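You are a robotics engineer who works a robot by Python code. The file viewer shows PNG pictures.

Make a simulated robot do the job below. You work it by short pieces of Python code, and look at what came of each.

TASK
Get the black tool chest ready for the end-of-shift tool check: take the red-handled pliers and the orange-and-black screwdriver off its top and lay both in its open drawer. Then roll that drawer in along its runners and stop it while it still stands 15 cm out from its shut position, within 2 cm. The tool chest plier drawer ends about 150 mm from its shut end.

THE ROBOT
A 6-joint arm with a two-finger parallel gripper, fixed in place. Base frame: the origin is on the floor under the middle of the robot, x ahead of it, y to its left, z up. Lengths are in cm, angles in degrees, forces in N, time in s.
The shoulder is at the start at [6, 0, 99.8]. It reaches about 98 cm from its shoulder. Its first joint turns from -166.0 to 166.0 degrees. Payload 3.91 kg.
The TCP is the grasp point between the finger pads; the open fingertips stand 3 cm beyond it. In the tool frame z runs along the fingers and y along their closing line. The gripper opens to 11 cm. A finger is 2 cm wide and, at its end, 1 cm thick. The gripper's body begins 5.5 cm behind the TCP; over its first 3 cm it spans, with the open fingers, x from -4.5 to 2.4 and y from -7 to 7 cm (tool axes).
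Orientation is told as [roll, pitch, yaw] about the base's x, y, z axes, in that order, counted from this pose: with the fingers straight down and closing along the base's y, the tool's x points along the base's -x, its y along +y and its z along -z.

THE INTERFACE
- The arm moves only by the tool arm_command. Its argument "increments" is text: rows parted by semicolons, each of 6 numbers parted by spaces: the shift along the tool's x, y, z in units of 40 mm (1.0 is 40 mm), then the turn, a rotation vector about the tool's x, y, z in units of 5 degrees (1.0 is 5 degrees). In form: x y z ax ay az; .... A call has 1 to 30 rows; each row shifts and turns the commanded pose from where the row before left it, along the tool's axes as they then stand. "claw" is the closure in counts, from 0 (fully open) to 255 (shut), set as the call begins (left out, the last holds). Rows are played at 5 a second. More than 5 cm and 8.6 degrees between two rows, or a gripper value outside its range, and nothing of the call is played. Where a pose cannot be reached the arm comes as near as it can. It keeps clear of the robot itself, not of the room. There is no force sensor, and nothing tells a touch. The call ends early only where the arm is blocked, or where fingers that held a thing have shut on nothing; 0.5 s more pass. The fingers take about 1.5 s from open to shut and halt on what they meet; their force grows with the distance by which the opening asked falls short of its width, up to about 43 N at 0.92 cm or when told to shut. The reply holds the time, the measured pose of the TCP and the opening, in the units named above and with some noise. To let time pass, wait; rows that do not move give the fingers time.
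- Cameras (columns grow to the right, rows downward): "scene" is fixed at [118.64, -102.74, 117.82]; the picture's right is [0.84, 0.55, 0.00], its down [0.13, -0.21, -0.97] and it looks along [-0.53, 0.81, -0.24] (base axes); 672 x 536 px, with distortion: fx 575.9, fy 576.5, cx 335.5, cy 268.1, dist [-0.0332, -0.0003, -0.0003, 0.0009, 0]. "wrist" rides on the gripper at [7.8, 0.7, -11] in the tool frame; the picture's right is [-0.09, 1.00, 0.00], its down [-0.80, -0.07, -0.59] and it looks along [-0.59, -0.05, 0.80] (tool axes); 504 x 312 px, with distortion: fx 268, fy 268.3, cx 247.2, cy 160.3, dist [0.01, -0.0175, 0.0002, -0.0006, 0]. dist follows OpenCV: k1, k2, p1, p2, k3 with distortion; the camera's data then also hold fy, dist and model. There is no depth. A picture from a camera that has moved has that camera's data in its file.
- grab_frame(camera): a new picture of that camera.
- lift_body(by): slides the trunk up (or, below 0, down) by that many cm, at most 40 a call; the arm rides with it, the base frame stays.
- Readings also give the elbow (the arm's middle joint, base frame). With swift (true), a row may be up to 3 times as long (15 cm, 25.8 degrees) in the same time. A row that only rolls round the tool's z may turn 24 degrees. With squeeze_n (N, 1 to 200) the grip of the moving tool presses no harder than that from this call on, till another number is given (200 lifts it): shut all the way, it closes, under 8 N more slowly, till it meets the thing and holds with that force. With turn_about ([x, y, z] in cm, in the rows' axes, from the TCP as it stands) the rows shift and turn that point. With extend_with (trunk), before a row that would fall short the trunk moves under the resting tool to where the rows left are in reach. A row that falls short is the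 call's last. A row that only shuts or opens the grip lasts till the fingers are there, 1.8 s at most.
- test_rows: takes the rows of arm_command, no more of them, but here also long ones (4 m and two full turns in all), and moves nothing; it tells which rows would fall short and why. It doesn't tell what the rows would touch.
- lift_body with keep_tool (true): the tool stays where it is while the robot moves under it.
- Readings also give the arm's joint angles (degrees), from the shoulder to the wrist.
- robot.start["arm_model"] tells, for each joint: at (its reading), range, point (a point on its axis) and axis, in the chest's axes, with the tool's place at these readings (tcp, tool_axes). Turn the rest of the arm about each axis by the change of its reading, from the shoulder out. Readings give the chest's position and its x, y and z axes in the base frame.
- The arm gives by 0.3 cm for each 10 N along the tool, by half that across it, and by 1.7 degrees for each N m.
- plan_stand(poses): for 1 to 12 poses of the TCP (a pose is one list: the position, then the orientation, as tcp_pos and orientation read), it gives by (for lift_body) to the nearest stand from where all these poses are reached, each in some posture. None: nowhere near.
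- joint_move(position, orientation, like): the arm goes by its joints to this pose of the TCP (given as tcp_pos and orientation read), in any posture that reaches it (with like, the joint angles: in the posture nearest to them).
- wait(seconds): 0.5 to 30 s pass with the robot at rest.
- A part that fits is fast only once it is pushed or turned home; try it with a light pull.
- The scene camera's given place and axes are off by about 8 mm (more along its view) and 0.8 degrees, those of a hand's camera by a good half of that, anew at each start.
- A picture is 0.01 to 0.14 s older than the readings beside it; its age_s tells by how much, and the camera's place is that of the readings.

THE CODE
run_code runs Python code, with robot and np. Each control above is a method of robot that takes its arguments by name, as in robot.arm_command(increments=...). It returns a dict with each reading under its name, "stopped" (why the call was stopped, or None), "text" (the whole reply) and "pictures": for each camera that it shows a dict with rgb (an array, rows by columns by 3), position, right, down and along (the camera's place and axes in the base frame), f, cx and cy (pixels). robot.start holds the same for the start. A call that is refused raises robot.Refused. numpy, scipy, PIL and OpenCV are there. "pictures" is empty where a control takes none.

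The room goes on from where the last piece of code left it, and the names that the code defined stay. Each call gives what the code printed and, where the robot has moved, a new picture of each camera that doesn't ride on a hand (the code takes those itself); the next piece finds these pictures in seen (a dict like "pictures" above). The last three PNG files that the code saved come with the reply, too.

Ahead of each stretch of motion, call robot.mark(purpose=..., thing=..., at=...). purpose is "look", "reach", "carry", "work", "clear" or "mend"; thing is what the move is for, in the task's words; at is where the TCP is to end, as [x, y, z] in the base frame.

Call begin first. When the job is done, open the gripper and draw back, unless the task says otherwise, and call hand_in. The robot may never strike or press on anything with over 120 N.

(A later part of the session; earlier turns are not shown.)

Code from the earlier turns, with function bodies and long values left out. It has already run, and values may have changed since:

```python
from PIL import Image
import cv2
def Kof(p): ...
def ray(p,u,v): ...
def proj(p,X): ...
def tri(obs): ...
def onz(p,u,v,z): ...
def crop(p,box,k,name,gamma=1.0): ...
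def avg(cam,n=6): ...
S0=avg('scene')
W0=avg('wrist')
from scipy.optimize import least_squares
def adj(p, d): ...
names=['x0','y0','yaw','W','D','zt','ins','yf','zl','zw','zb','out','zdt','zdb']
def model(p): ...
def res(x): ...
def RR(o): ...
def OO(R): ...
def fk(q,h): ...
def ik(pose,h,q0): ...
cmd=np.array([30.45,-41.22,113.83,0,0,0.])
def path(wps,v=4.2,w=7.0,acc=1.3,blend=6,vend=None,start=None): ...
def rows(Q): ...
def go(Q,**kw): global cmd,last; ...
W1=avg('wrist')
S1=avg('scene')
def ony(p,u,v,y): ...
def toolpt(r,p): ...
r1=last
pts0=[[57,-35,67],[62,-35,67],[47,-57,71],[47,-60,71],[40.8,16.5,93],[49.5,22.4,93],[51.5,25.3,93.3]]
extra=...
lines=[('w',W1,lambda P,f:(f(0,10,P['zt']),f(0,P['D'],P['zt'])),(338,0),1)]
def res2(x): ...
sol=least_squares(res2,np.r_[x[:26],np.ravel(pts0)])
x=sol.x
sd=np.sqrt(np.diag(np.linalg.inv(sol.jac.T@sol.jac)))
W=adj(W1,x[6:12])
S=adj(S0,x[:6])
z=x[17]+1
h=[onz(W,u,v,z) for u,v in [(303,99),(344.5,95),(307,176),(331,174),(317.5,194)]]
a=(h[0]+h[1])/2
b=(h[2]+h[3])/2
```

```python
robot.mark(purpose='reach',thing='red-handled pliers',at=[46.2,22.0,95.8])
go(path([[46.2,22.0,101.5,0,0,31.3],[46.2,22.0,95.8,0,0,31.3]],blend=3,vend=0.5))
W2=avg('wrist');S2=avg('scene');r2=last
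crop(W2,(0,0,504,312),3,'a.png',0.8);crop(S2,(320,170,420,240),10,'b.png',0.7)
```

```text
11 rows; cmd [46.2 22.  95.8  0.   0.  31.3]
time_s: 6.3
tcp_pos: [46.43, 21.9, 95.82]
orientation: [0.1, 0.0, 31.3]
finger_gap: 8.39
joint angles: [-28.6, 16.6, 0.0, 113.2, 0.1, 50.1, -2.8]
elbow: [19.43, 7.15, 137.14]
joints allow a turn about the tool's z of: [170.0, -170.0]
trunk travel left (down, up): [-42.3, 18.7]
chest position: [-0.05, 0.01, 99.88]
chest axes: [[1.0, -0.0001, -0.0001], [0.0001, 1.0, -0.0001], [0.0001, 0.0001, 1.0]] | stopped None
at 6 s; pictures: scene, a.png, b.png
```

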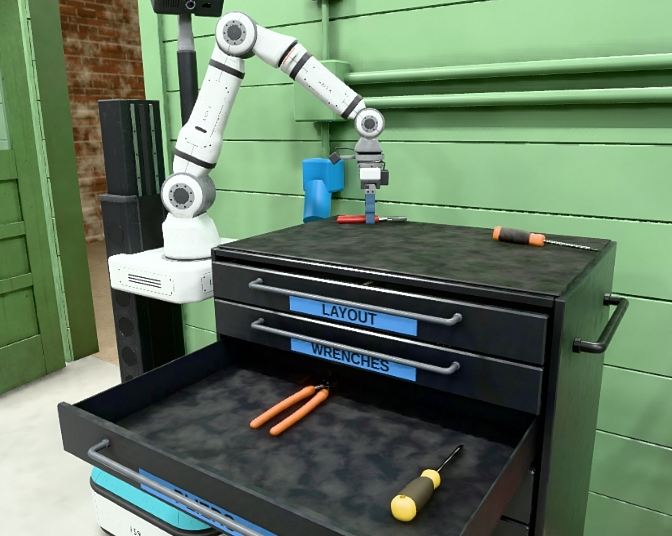

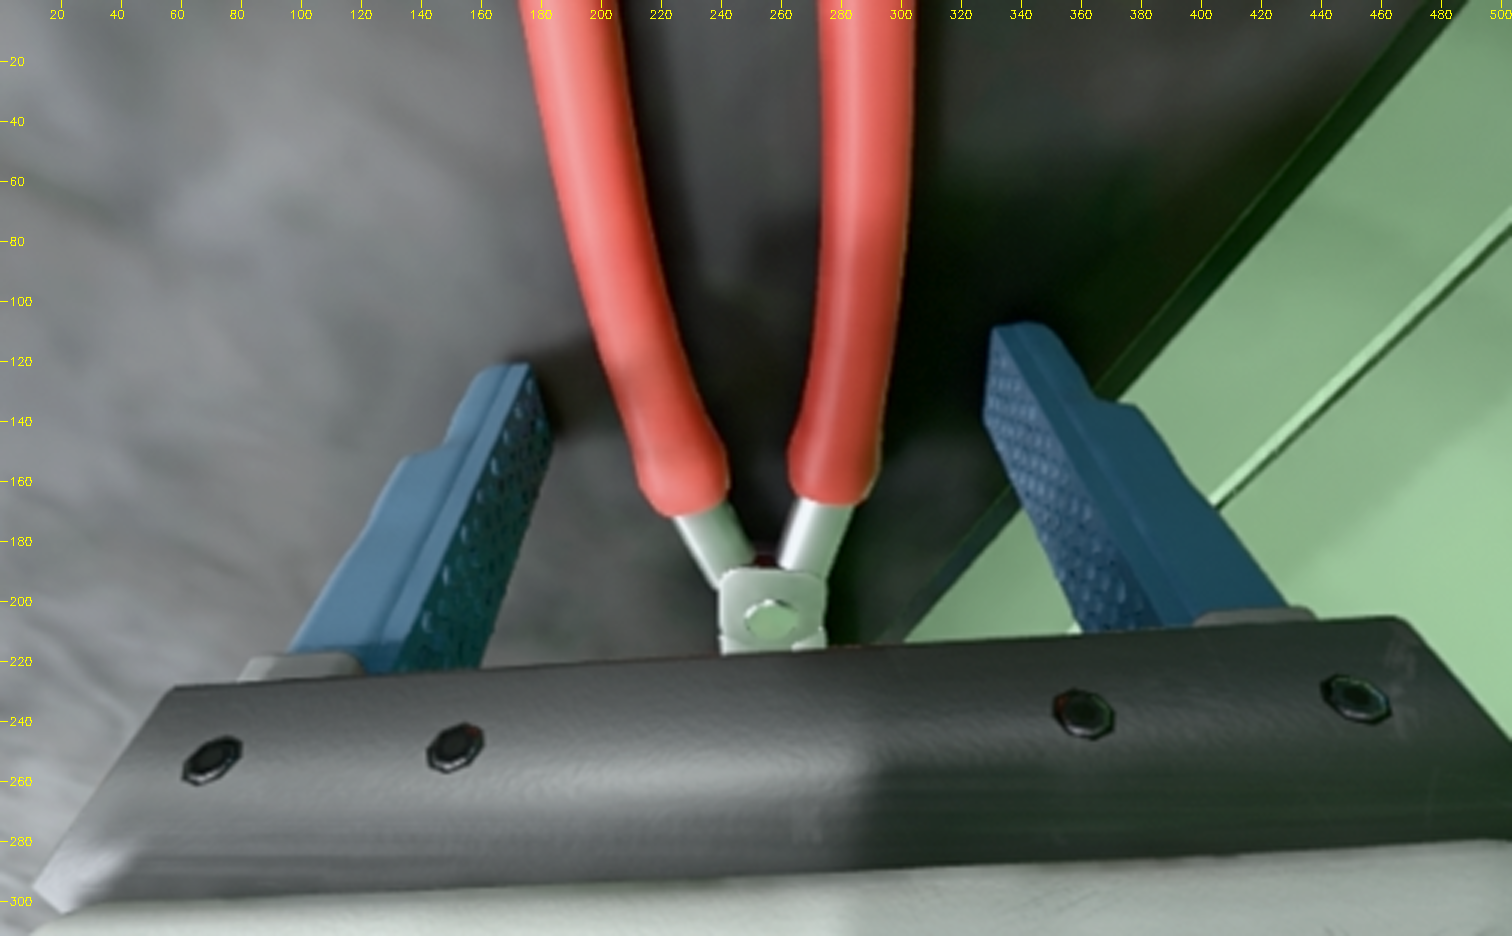

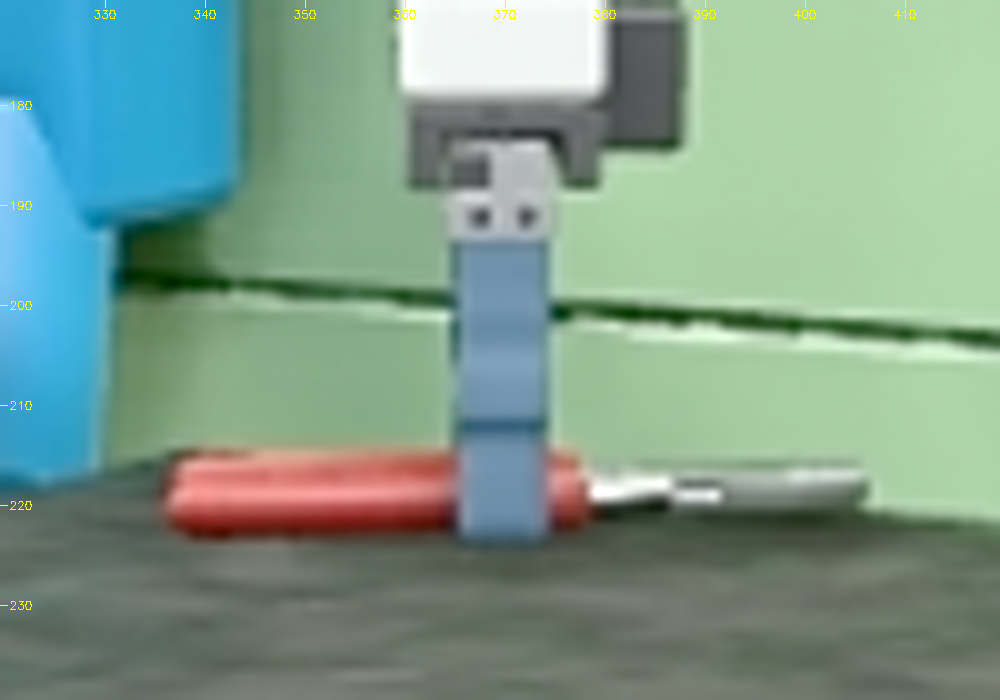

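```python
Q=np.array([cmd,cmd+[0,0,-.15,0,0,0],cmd+[0,0,-.15,0,0,0]])
Q=np.vstack([Q]+[Q[-1:]]*3)
go(Q,claw=255,squeeze_n=35)
W3=avg('wrist');r3=last
crop(W3,(0,0,504,312),2,'a.png',0.8)
print(tri([(adj(W1,x[6:12]),317.5,194),(adj(W2,x[6:12]),256.5,206)]))
# drawer floor by texture match between start pictures
def ortho(c,z,xr,yr,s=.2):
    X,Y=np.meshgrid(np.arange(*xr,s),np.arange(*yr,s));uv=proj(c,np.stack([X.ravel(),Y.ravel(),np.full(X.size,z)],1)).astype(np.float32)
    return cv2.remap(c['rgb'],uv[:,0].reshape(X.shape),uv[:,1].reshape(X.shape),cv2.INTER_LINEAR)
def hp(a):
    a=np.log(a.astype(float).mean(2)+5);return cv2.GaussianBlur(a,(0,0),1.5)-cv2.GaussianBlur(a,(0,0),8)
for z in np.arange(64.8,67.3,.2):
    a=hp(ortho(adj(S0,x[:6]),z,(38,54),(-46,-26)));b=hp(ortho(adj(W0,x[6:12]),z,(38,54),(-46,-26)))
    print(round(z,1),np.corrcoef(a.ravel(),b.ravel())[0,1].round(2),end='; ')
```

```text
5 rows; cmd [46.2  22.   95.65  0.    0.   31.3 ]
time_s: 7.5
tcp_pos: [46.29, 21.81, 95.66]
orientation: [0.0, 0.0, 31.3]
finger_gap: 5.04
joint angles: [-28.6, 16.7, 0.0, 113.3, 0.0, 50.0, -2.7]
elbow: [19.33, 7.15, 137.07]
joints allow a turn about the tool's z of: [170.0, -170.0]
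trunk travel left (down, up): [-42.3, 18.7]
chest position: [-0.04, -0.0, 99.88]
chest axes: [[1.0, -0.0001, -0.0002], [0.0001, 1.0, 0.0001], [0.0002, -0.0001, 1.0]] | stopped None
(array([51.09, 24.91, 93.58]), [0.04, 0.04])
64.8 0.14; 65.0 0.18; 65.2 0.23; 65.4 0.35; 65.6 0.55; 65.8 0.74; 66.0 0.83; 66.2 0.75; 66.4 0.57; 66.6 0.38; 66.8 0.23; 67.0 0.13; 67.2 0.07;
at 8 s; pictures: scene, a.png
```

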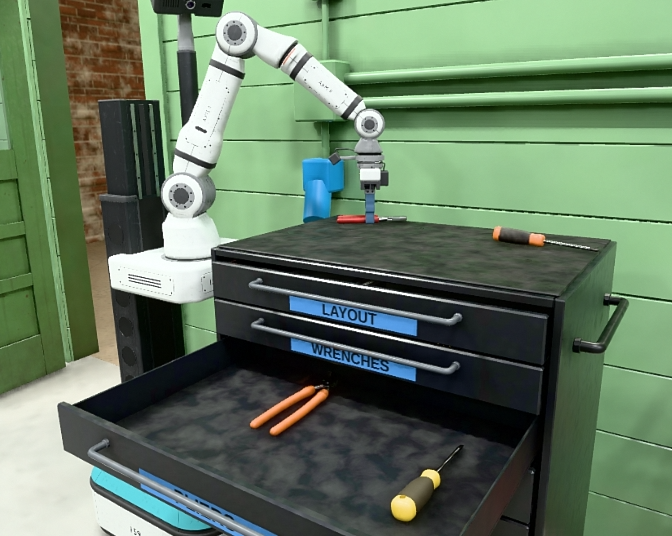

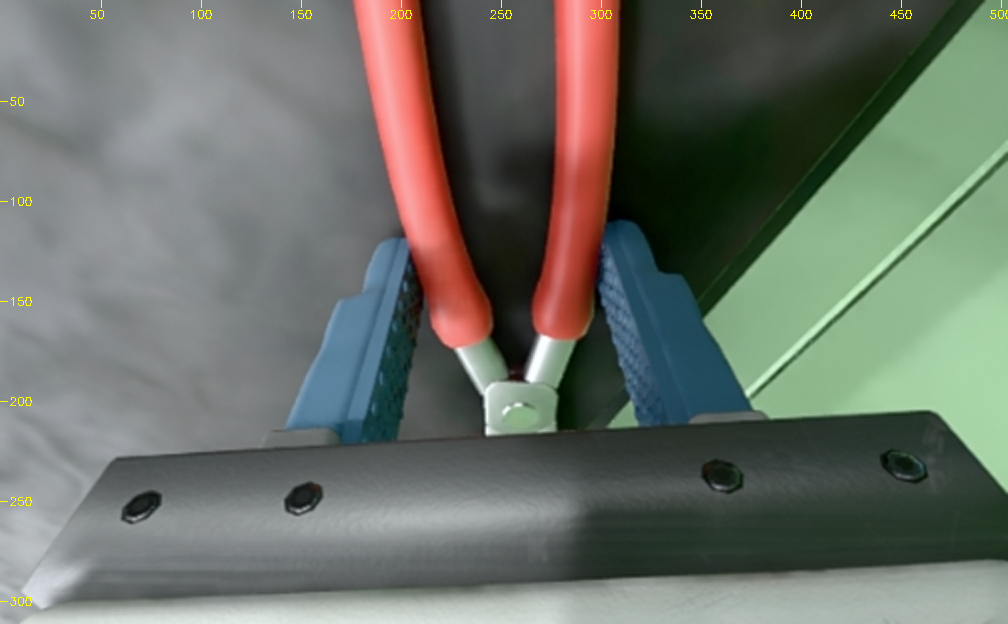

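```python
robot.mark(purpose='carry',thing='red-handled pliers',at=[46.5,-42.5,69.3])
go(path([[46.2,22,103,0,0,31.3],[46.3,4,104,0,0,22]],blend=5,acc=1.0))
W4=avg('wrist');r4=last
crop(W4,(0,0,504,312),2,'a.png',0.8)
```

```text
10 rows; cmd [ 46.3   4.  104.    0.    0.   22. ]
time_s: 10.0
tcp_pos: [46.34, 3.93, 103.89]
orientation: [0.1, 0.1, 22.1]
finger_gap: 4.99
joint angles: [-5.5, 3.8, 0.0, 115.7, 0.1, 60.4, -16.6]
elbow: [12.42, 0.6, 139.59]
joints allow a turn about the tool's z of: [180.0, -150.0]
trunk travel left (down, up): [-42.3, 18.7]
chest position: [-0.04, 0.02, 99.88]
chest axes: [[1.0, -0.0001, -0.0003], [0.0001, 1.0, -0.0001], [0.0003, 0.0001, 1.0]] | stopped None
at 10 s; pictures: scene, a.png
```

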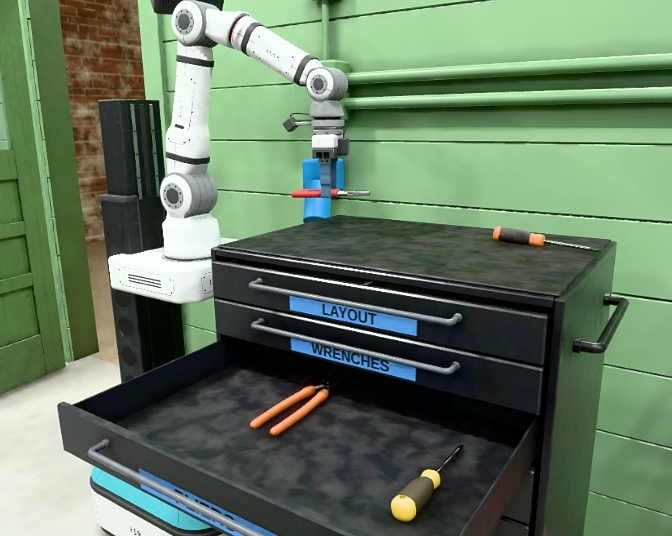

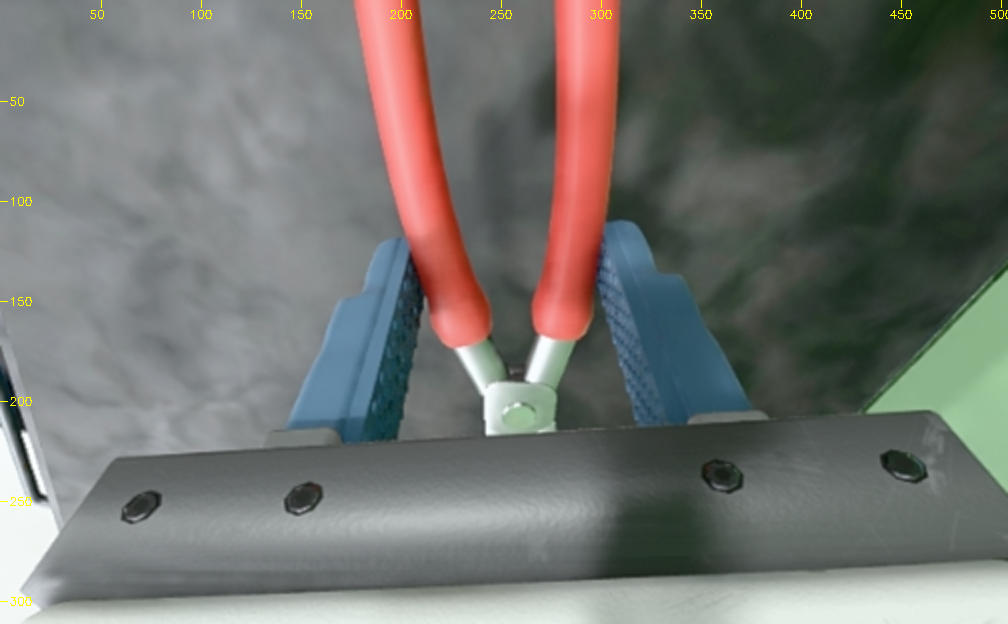

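```python
Q=path([[46.5,-42.5,103,0,0,0],[46.5,-42.5,69.45,0,0,0]],blend=15,vend=0.5)
print(len(Q),robot.test_rows(increments=rows(Q))['text'])
go(Q)
W5=avg('wrist');S5=avg('scene');r5=last
crop(W5,(0,0,504,312),2,'a.png',0.7);crop(S5,(110,330,300,480),6,'b.png',0.6)
```

```text
24 every row is in reach
23 rows; cmd [ 46.5  -42.5   69.45   0.     0.     0.  ]
time_s: 15.0
tcp_pos: [46.58, -42.56, 69.42]
orientation: [0.0, 0.0, 0.2]
finger_gap: 5.01
joint angles: [46.4, 56.3, 0.0, 90.5, 0.0, 33.1, -46.6]
elbow: [30.43, -25.6, 118.82]
joints allow a turn about the tool's z of: [220.0, -120.0]
trunk travel left (down, up): [-42.3, 18.7]
chest position: [-0.04, -0.0, 99.88]
chest axes: [[1.0, 0.0, -0.0002], [0.0, 1.0, 0.0001], [0.0002, -0.0001, 1.0]] | stopped None
at 15 s; pictures: scene, a.png, b.png
```

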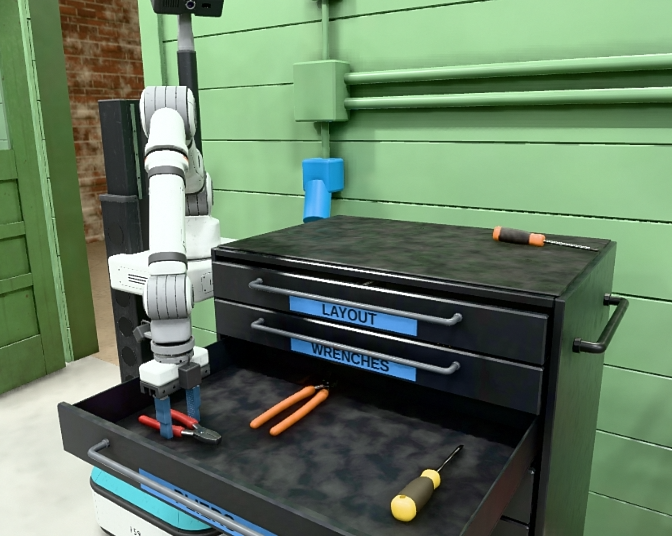

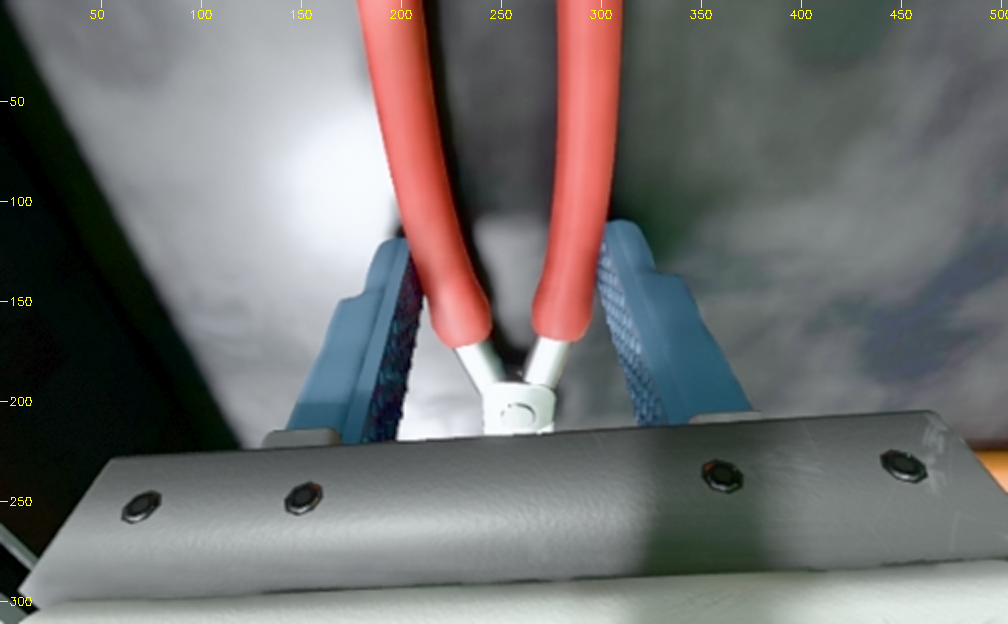

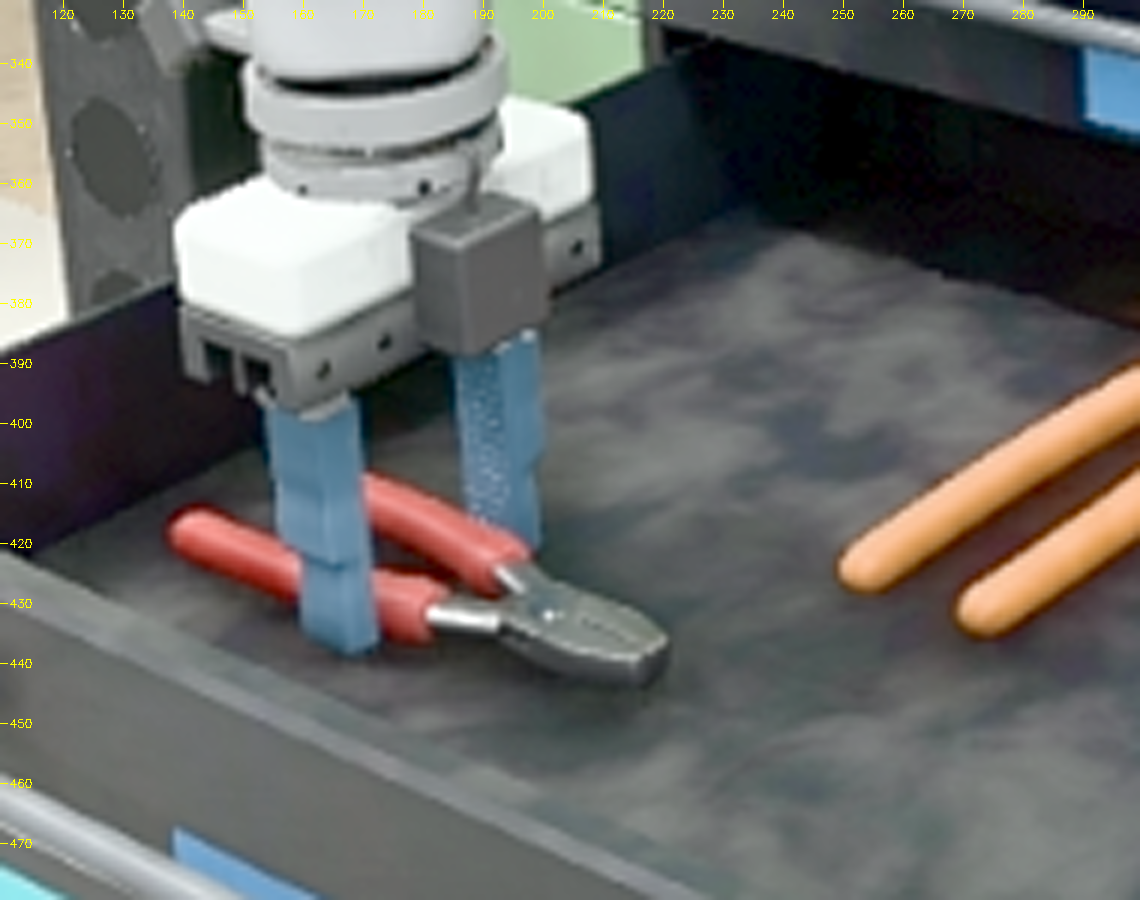

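```python
extra+=[('s',S0,lambda P,f,e:toolpt(r2,[0,-5.1,3]),(369.8,223.7),.7),
        ('s',S0,lambda P,f,e:toolpt(r5,[-1,-3.45,3]),(168.3,438.8),.8),
        ('w',W2,lambda P,f,e:e[6],(256.5,206),2)]
def refit():
    global x,sol,S,P_
    sol=least_squares(res2,x);x=sol.x
    sd=np.sqrt(np.diag(np.linalg.inv(sol.jac.T@sol.jac)))
    print(x[:12].round(2),[(n,float(a.round(2)),float(b.round(2))) for n,a,b in zip(names,x[12:],sd[12:])],x[26:].reshape(-1,3).round(2),np.abs(sol.fun).max(),sol.cost)
    S=adj(S0,x[:6]);P_=dict(zip(names,x[12:]))
refit()
for z in np.arange(65,67.3,.2):
    a=hp(ortho(adj(S0,x[:6]),z,(38,54),(-46,-26)));b=hp(ortho(adj(W0,x[6:12]),z,(38,54),(-46,-26)))
    c=hp(ortho(adj(W5,x[6:12]),z,(41,51),(-36,-29),.1));d=hp(ortho(adj(S0,x[:6]),z,(41,51),(-36,-29),.1))
    print(round(z,1),np.corrcoef(a.ravel(),b.ravel())[0,1].round(2),np.corrcoef(c.ravel(),d.ravel())[0,1].round(2),end='; ')
for n,u,v,z in [('sd end',494,232.5,1.7),('sd neck',543,240,1.3),('sd tip',598,250,.3)]:
    print(n,onz(S,u,v,92.4+z))
crop(S0,(480,210,620,270),9,'a.png',0.7)
```

```text
[ 0.2   0.81  1.86 -0.01 -0.51  0.59 -0.04 -0.11  0.1  -0.   -0.26 -0.25] [('x0', 32.09, 0.23), ('y0', -18.62, 0.25), ('yaw', 0.13, 0.13), ('W', 69.88, 0.26), ('D', 47.78, 0.2), ('zt', 92.02, 0.16), ('ins', 1.94, 0.09), ('yf', -1.64, 0.16), ('zl', 89.62, 0.16), ('zw', 81.64, 0.18), ('zb', 74.17, 0.2), ('out', 36.26, 0.19), ('zdt', 73.52, 0.22), ('zdb', 65.28, 0.24)] [[ 56.81 -35.25  66.85]
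 [ 61.26 -35.31  66.83]
 [ 47.11 -57.12  71.19]
 [ 47.5  -59.83  71.07]
 [ 40.84  16.41  93.27]
 [ 48.99  22.08  93.48]
 [ 50.97  24.85  93.64]] 1.8564132174018666 13.90188360182397
65.0 0.17 0.0; 65.2 0.22 -0.08; 65.4 0.3 -0.14; 65.6 0.47 -0.13; 65.8 0.68 -0.04; 66.0 0.81 0.06; 66.2 0.79 0.1; 66.4 0.63 0.07; 66.6 0.43 0.02; 66.8 0.27 0.01; 67.0 0.15 0.01; 67.2 0.08 0.05; sd end [80.47 14.84 94.1 ]
sd neck [90.67 13.97 93.7 ]
sd tip [100.83  14.55  92.7 ]
at 15 s; pictures: a.png
```

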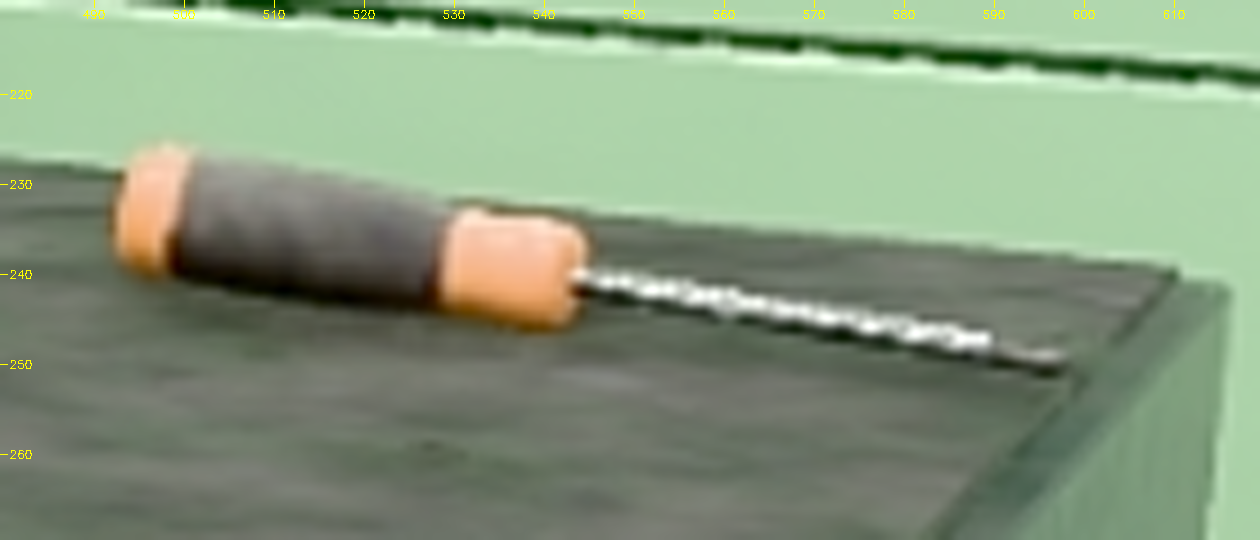

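```python
robot.mark(purpose='clear',thing='red-handled pliers',at=[46.5,-42.5,69.4])
go(np.array([cmd,cmd]),claw=80)
robot.mark(purpose='reach',thing='orange-and-black screwdriver',at=[85.5,13.5,95.8])
Q=path([[46.5,-42.5,80,0,0,0],[52,-38,105,0,-4,0],[80,12,104.5,0,-22,-5]],blend=[5,12])
t=robot.test_rows(increments=rows(Q))['text'];print(len(Q),t)
if 'every row' in t and last['finger_gap']>6.5:
    go(Q)
    W6=avg('wrist');S6=avg('scene');r6=last
    crop(W6,(0,0,504,312),3,'a.png',0.7)
```

```text
1 rows; cmd [ 46.5  -42.5   69.45   0.     0.     0.  ]
time_s: 15.7
tcp_pos: [46.59, -42.55, 69.39]
orientation: [0.0, 0.0, 0.2]
finger_gap: 7.5
joint angles: [46.4, 56.3, 0.0, 90.5, 0.0, 33.1, -46.6]
elbow: [30.44, -25.79, 118.7]
joints allow a turn about the tool's z of: [220.0, -120.0]
trunk travel left (down, up): [-42.3, 18.7]
chest position: [-0.05, -0.0, 99.89]
chest axes: [[1.0, 0.0, -0.0001], [0.0, 1.0, 0.0], [0.0001, 0.0, 1.0]] | stopped None
26 every row is in reach
25 rows; cmd [ 80.   12.  104.5   0.  -22.   -5. ]
time_s: 21.2
tcp_pos: [80.03, 11.97, 104.32]
orientation: [0.0, -21.9, -5.1]
finger_gap: 7.5
joint angles: [-10.9, 44.1, 0.0, 55.5, -6.8, 59.5, 18.4]
elbow: [36.13, 6.05, 125.99]
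joints allow a turn about the tool's z of: [150.0, -190.0]
trunk travel left (down, up): [-42.3, 18.7]
chest position: [-0.05, 0.01, 99.88]
chest axes: [[1.0, 0.0, -0.0001], [0.0, 1.0, 0.0], [0.0001, 0.0, 1.0]] | stopped None
at 21 s; pictures: scene, a.png
```

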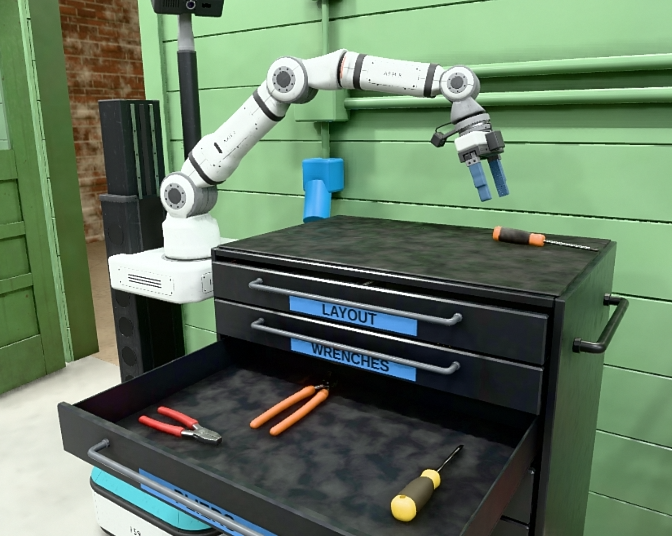

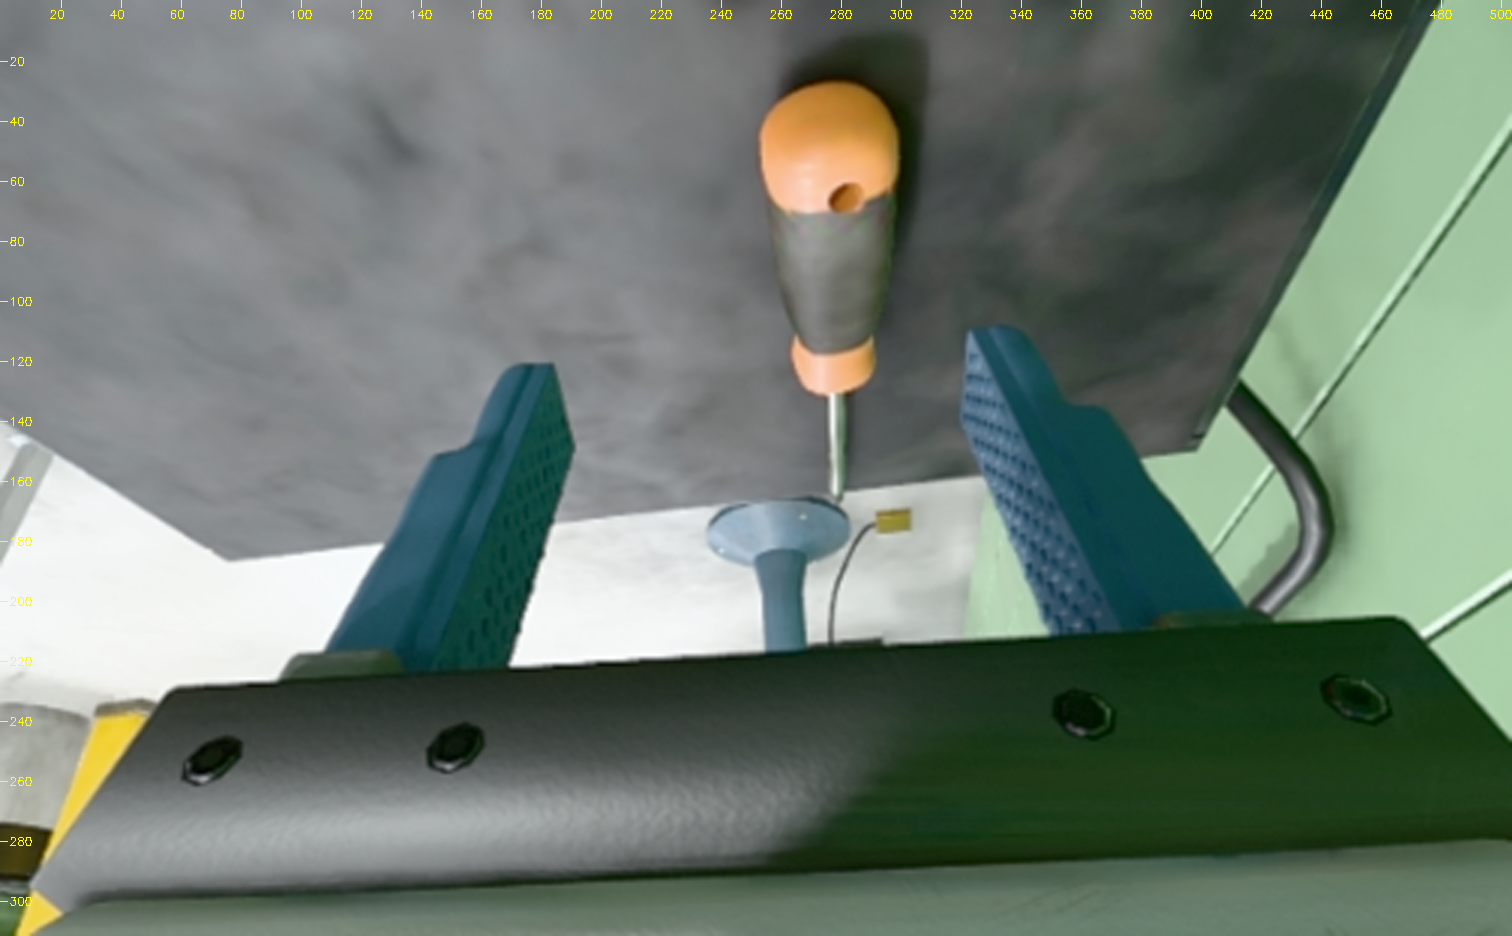

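```python
W=adj(W6,x[6:12])
for n,a,b in [('butt',(276,48),(497,233)),('collar',(277.5,119),(539,239.7)),('tip',(278.5,166),(598,250)),('mat BR',(398.5,150),(610.5,239.3)),('mat FR',(76,186.5),(558,294.5))]:
    print(n,tri([(W,*a),(S,*b)]))
print(onz(W,253,47,94),onz(W,299.5,47,94),onz(W,263,118,93.8),onz(W,291.5,118,93.8))
print(proj(S,[toolpt(r6,[a,b*4.65,3]) for b in (-1,1) for a in (1,-1)]))
crop(S6,(450,150,540,215),11,'a.png',0.8)
```

```text
butt (array([81.49, 14.1 , 94.31]), [0.17, 0.17])
collar (array([90.07, 13.62, 93.85]), [0.12, 0.12])
tip (array([101.07,  13.02,  93.04]), [0.03, 0.03])
mat BR (array([101.04,  28.71,  92.47]), [0.16, 0.16])
mat FR (array([101.11, -18.19,  92.56]), [0.21, 0.21])
[81.51 12.49 94.  ] [82.17 15.91 94.  ] [89.86 12.22 93.8 ] [90.44 15.07 93.8 ]
[[480.04886176 202.6574913 ]
 [489.21253108 199.5236588 ]
 [499.37422152 197.61850812]
 [508.18793936 194.62190089]]
at 21 s; pictures: a.png
```

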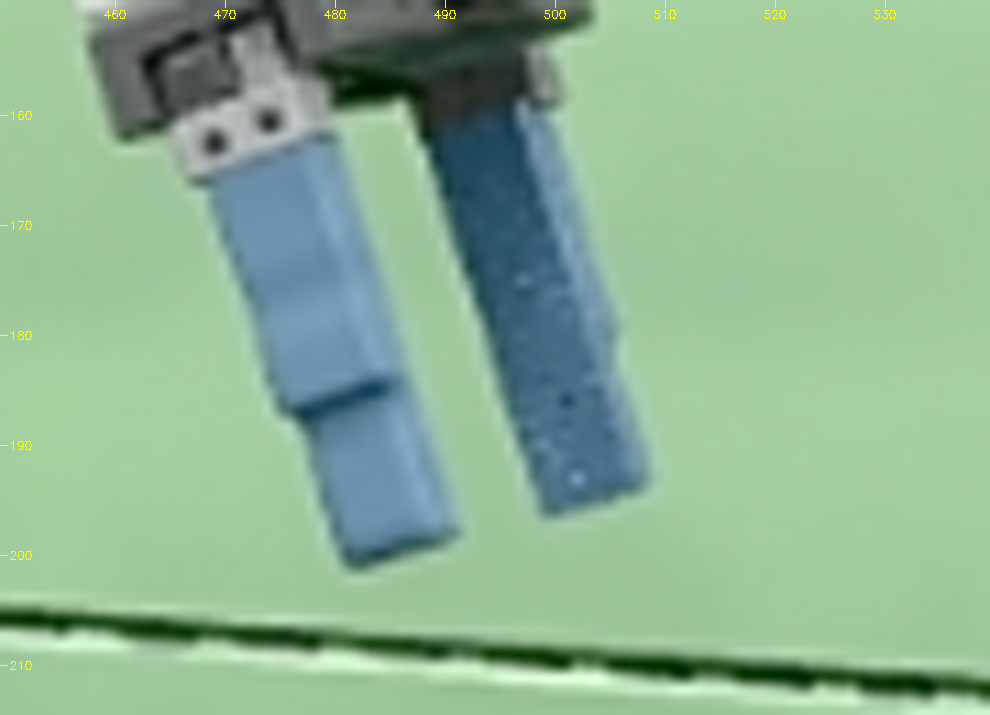

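```python
robot.mark(purpose='reach',thing='orange-and-black screwdriver',at=[85.0,13.9,96.05])
go(path([[83.4,14.0,100.3,0,-22,-3.2],[85.0,13.9,96.05,0,-22,-3.2]],blend=3,vend=0.6))
W7=avg('wrist');S7=avg('scene');r7=last
crop(W7,(0,0,504,312),2,'a.png',0.7);crop(S7,(470,190,620,270),8,'b.png',0.7)
```

```text
7 rows; cmd [ 85.    13.9   96.05   0.   -22.    -3.2 ]
time_s: 23.1
tcp_pos: [84.91, 13.89, 95.96]
orientation: [0.3, -22.0, -3.5]
finger_gap: 7.5
joint angles: [-11.2, 57.3, 0.0, 43.5, -6.1, 57.9, 16.9]
elbow: [40.83, 6.97, 118.13]
joints allow a turn about the tool's z of: [150.0, -190.0]
trunk travel left (down, up): [-42.3, 18.7]
chest position: [-0.04, 0.01, 99.88]
chest axes: [[1.0, 0.0, -0.0002], [0.0, 1.0, -0.0001], [0.0002, 0.0001, 1.0]] | stopped None
at 23 s; pictures: scene, a.png, b.png
```

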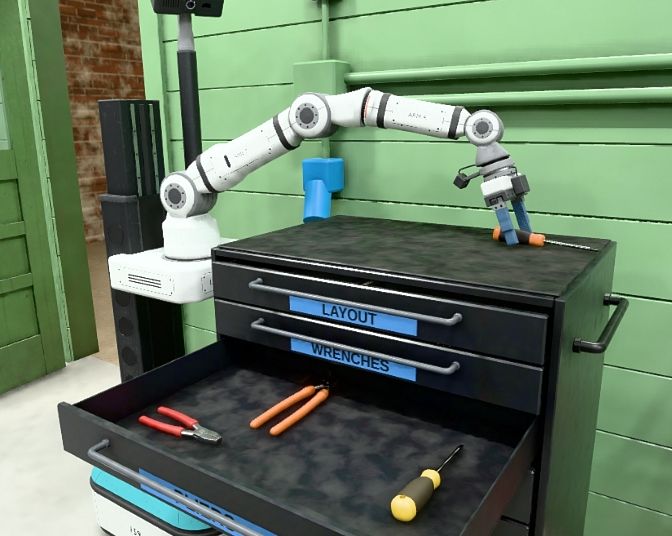

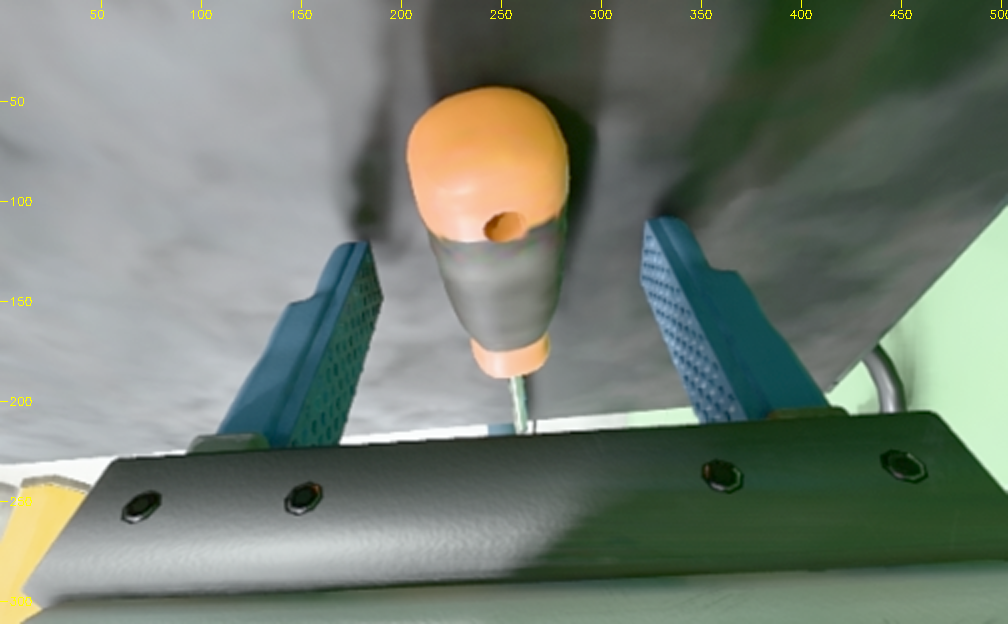

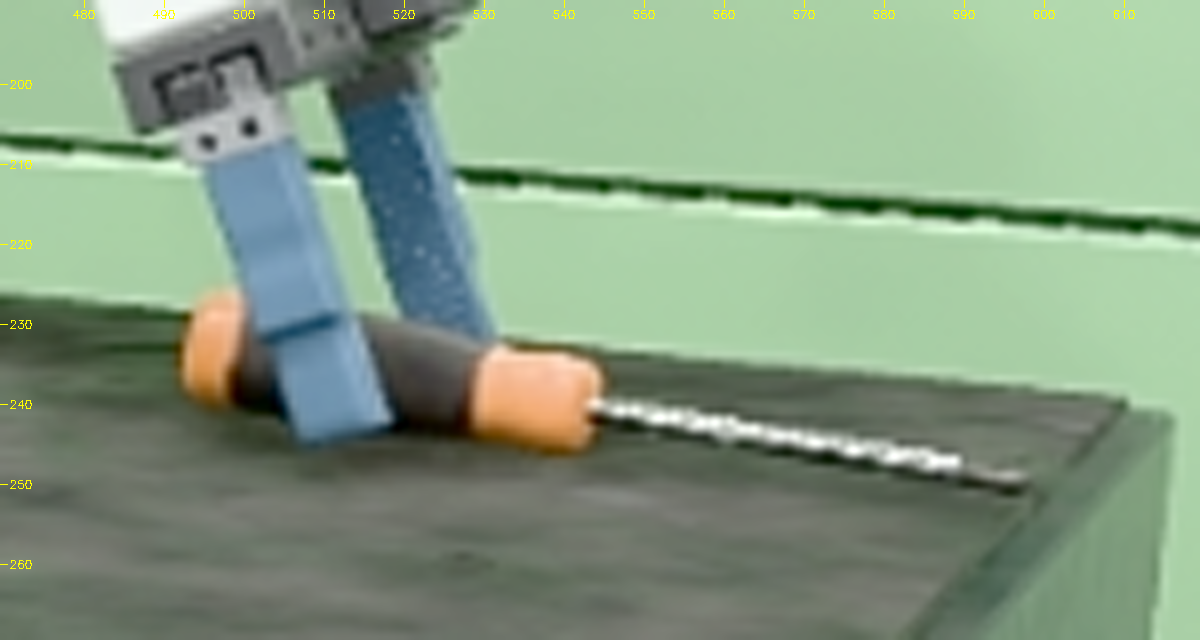

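```python
go(np.array([cmd,cmd]),claw=255,squeeze_n=35)
W8=avg('wrist',3)
if 2.4<last['finger_gap']<3.8:
    robot.mark(purpose='carry',thing='orange-and-black screwdriver',at=[66,-44.5,69.8])
    go(path([[84,13.9,103,0,-22,-3.2],[79,-3,104,0,-22,-2]],blend=5,acc=1.0))
    W9=avg('wrist',3);r9=last
    Image.fromarray(np.hstack([W8['rgb'],W9['rgb']])).save('a.png')
```

```text
1 rows; cmd [ 85.    13.9   96.05   0.   -22.    -3.2 ]
time_s: 24.8
tcp_pos: [85.16, 13.99, 96.09]
orientation: [-0.2, -22.0, -3.3]
finger_gap: 3.29
joint angles: [-11.4, 57.6, 0.0, 43.0, -6.6, 58.3, 17.1]
elbow: [41.17, 7.31, 118.07]
joints allow a turn about the tool's z of: [150.0, -190.0]
trunk travel left (down, up): [-42.3, 18.7]
chest position: [-0.05, 0.01, 99.88]
chest axes: [[1.0, 0.0, -0.0001], [0.0, 1.0, -0.0001], [0.0001, 0.0001, 1.0]] | stopped None
10 rows; cmd [ 79.  -3. 104.   0. -22.  -2.]
time_s: 27.4
tcp_pos: [79.11, -3.04, 103.9]
orientation: [0.1, -22.0, -2.2]
finger_gap: 3.29
joint angles: [2.4, 40.0, 0.0, 63.5, 0.0, 54.5, -0.2]
elbow: [34.55, -1.18, 128.08]
joints allow a turn about the tool's z of: [170.0, -170.0]
trunk travel left (down, up): [-42.3, 18.7]
chest position: [-0.03, 0.01, 99.88]
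chest axes: [[1.0, 0.0, -0.0003], [0.0, 1.0, 0.0], [0.0003, 0.0, 1.0]] | stopped None
at 27 s; pictures: scene, a.png
```

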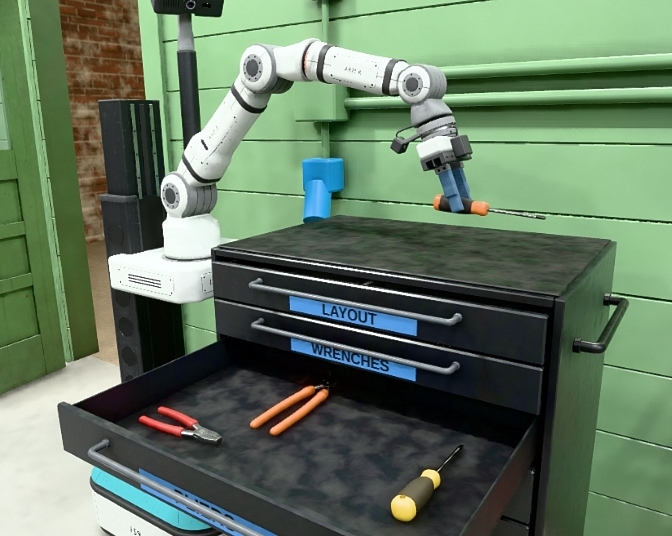

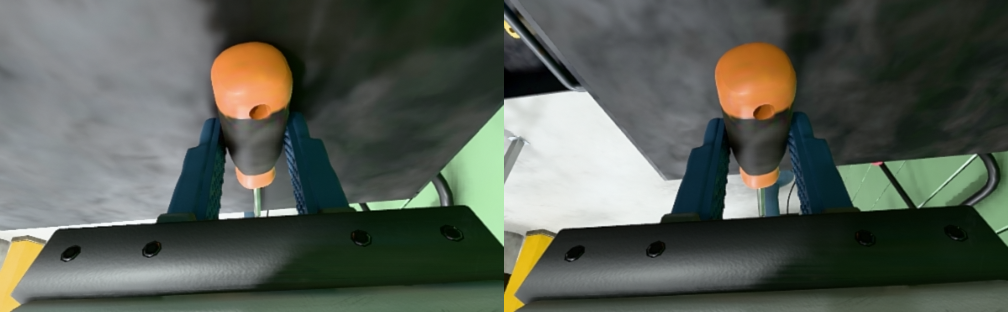

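```python
Q=path([[66,-44,103,0,-22,0],[66,-44,69.85,0,-22,0]],blend=15,vend=0.5)
t=robot.test_rows(increments=rows(Q))['text'];print(len(Q),t)
if 'every row' in t:
    go(Q)
    W10=avg('wrist');S10=avg('scene');r10=last
    crop(W10,(0,0,504,312),2,'a.png',0.7);crop(S10,(170,350,450,536),4,'b.png',0.6)
```

```text
24 every row is in reach
23 rows; cmd [ 66.   -44.    69.85   0.   -22.     0.  ]
time_s: 32.3
tcp_pos: [66.01, -44.0, 69.79]
orientation: [0.0, -22.0, 0.1]
finger_gap: 3.29
joint angles: [40.1, 68.4, 0.0, 64.2, 26.2, 33.1, -60.5]
elbow: [35.53, -24.89, 111.12]
joints allow a turn about the tool's z of: [230.0, -110.0]
trunk travel left (down, up): [-42.3, 18.7]
chest position: [-0.03, -0.0, 99.88]
chest axes: [[1.0, 0.0, -0.0003], [0.0, 1.0, 0.0001], [0.0003, -0.0001, 1.0]] | stopped None
at 32 s; pictures: scene, a.png, b.png
```

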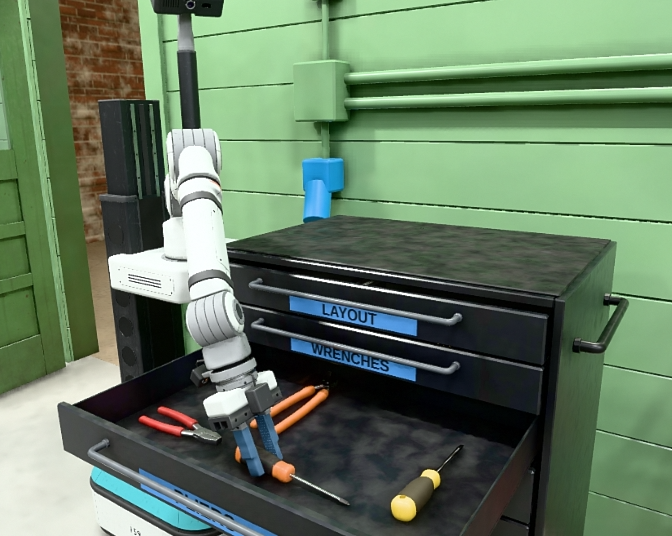

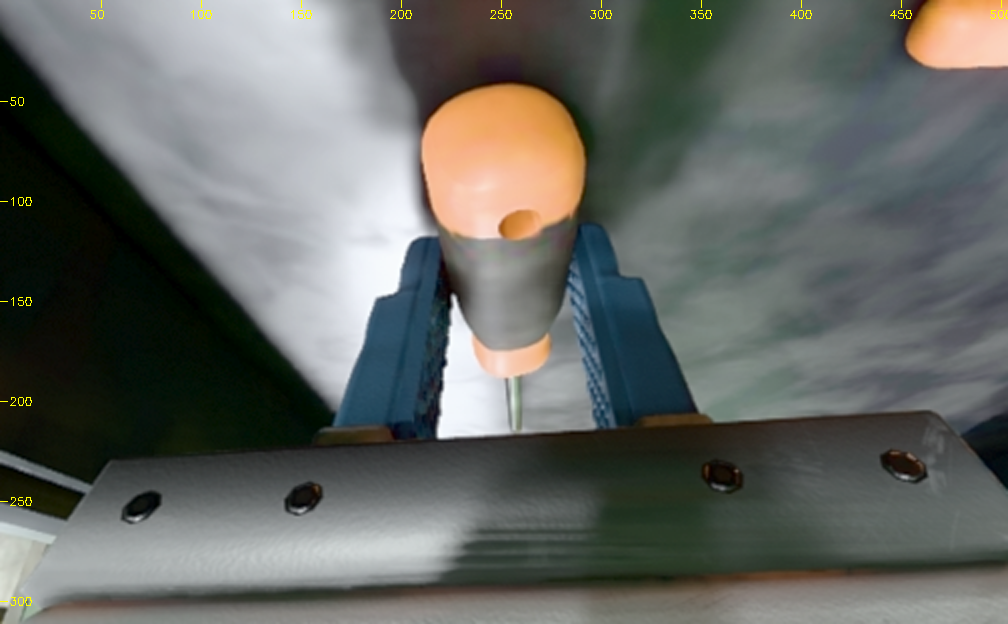

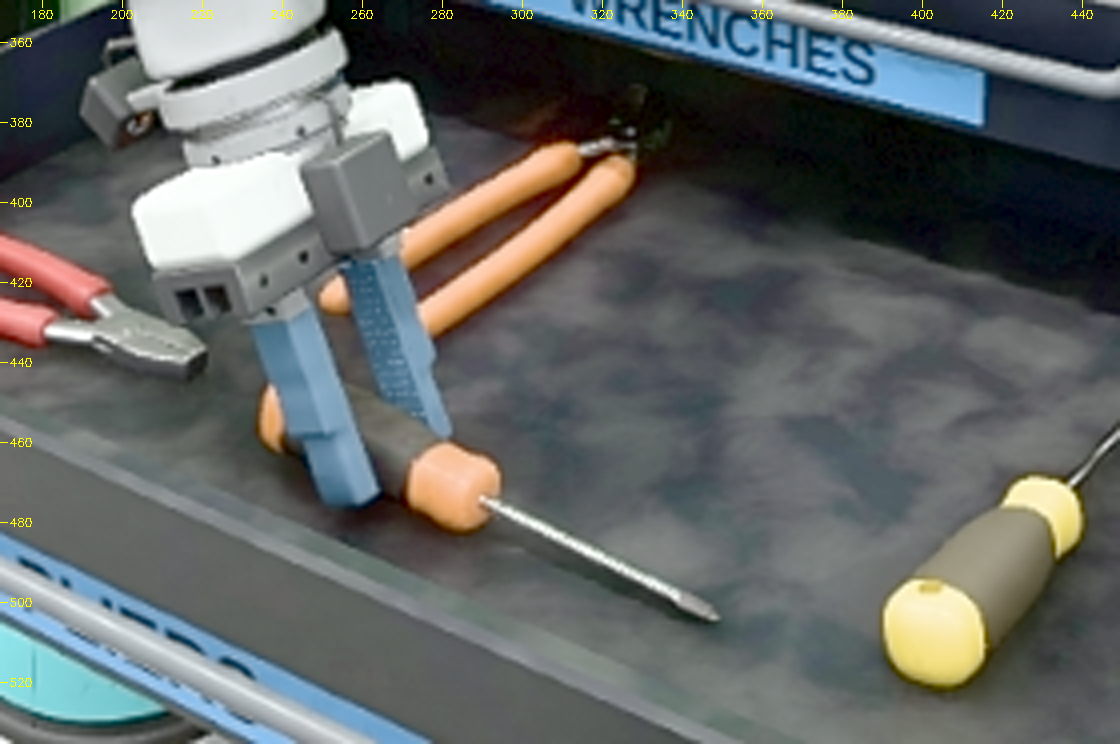

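```python
robot.mark(purpose='clear',thing='orange-and-black screwdriver',at=[66,-44,69.8])
go(np.array([cmd,cmd]),claw=125)
robot.mark(purpose='reach',thing='plier drawer handle',at=[58.5,-60.2,72.7])
Q=path([[63,-44,81.5,0,-22,0],[56.5,-60.2,81,0,-30,0]],blend=6)
t=robot.test_rows(increments=rows(Q))['text'];print(len(Q),t)
if 'every row' in t and last['finger_gap']>5:
    go(Q)
    W11=avg('wrist');S11=avg('scene');r11=last
    crop(W11,(0,0,504,312),3,'a.png',0.7)
```

```text
1 rows; cmd [ 66.   -44.    69.85   0.   -22.     0.  ]
time_s: 33.1
tcp_pos: [65.96, -43.92, 69.88]
orientation: [0.0, -22.0, 0.1]
finger_gap: 5.57
joint angles: [40.1, 68.3, 0.0, 64.2, 26.1, 33.1, -60.4]
elbow: [35.53, -24.89, 111.12]
joints allow a turn about the tool's z of: [230.0, -110.0]
trunk travel left (down, up): [-42.3, 18.7]
chest position: [-0.04, -0.0, 99.88]
chest axes: [[1.0, 0.0, -0.0002], [0.0, 1.0, 0.0], [0.0002, 0.0, 1.0]] | stopped None
11 every row is in reach
10 rows; cmd [ 56.5 -60.2  81.    0.  -30.    0. ]
time_s: 35.6
tcp_pos: [56.5, -60.31, 80.96]
orientation: [0.0, -30.1, 0.0]
finger_gap: 5.57
joint angles: [56.3, 65.6, 0.0, 52.7, 33.6, 49.1, -75.9]
elbow: [26.99, -31.3, 112.92]
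joints allow a turn about the tool's z of: [240.0, -90.0]
trunk travel left (down, up): [-42.3, 18.7]
chest position: [-0.04, -0.0, 99.88]
chest axes: [[1.0, 0.0, -0.0002], [0.0, 1.0, 0.0001], [0.0002, -0.0001, 1.0]] | stopped None
at 36 s; pictures: scene, a.png
```

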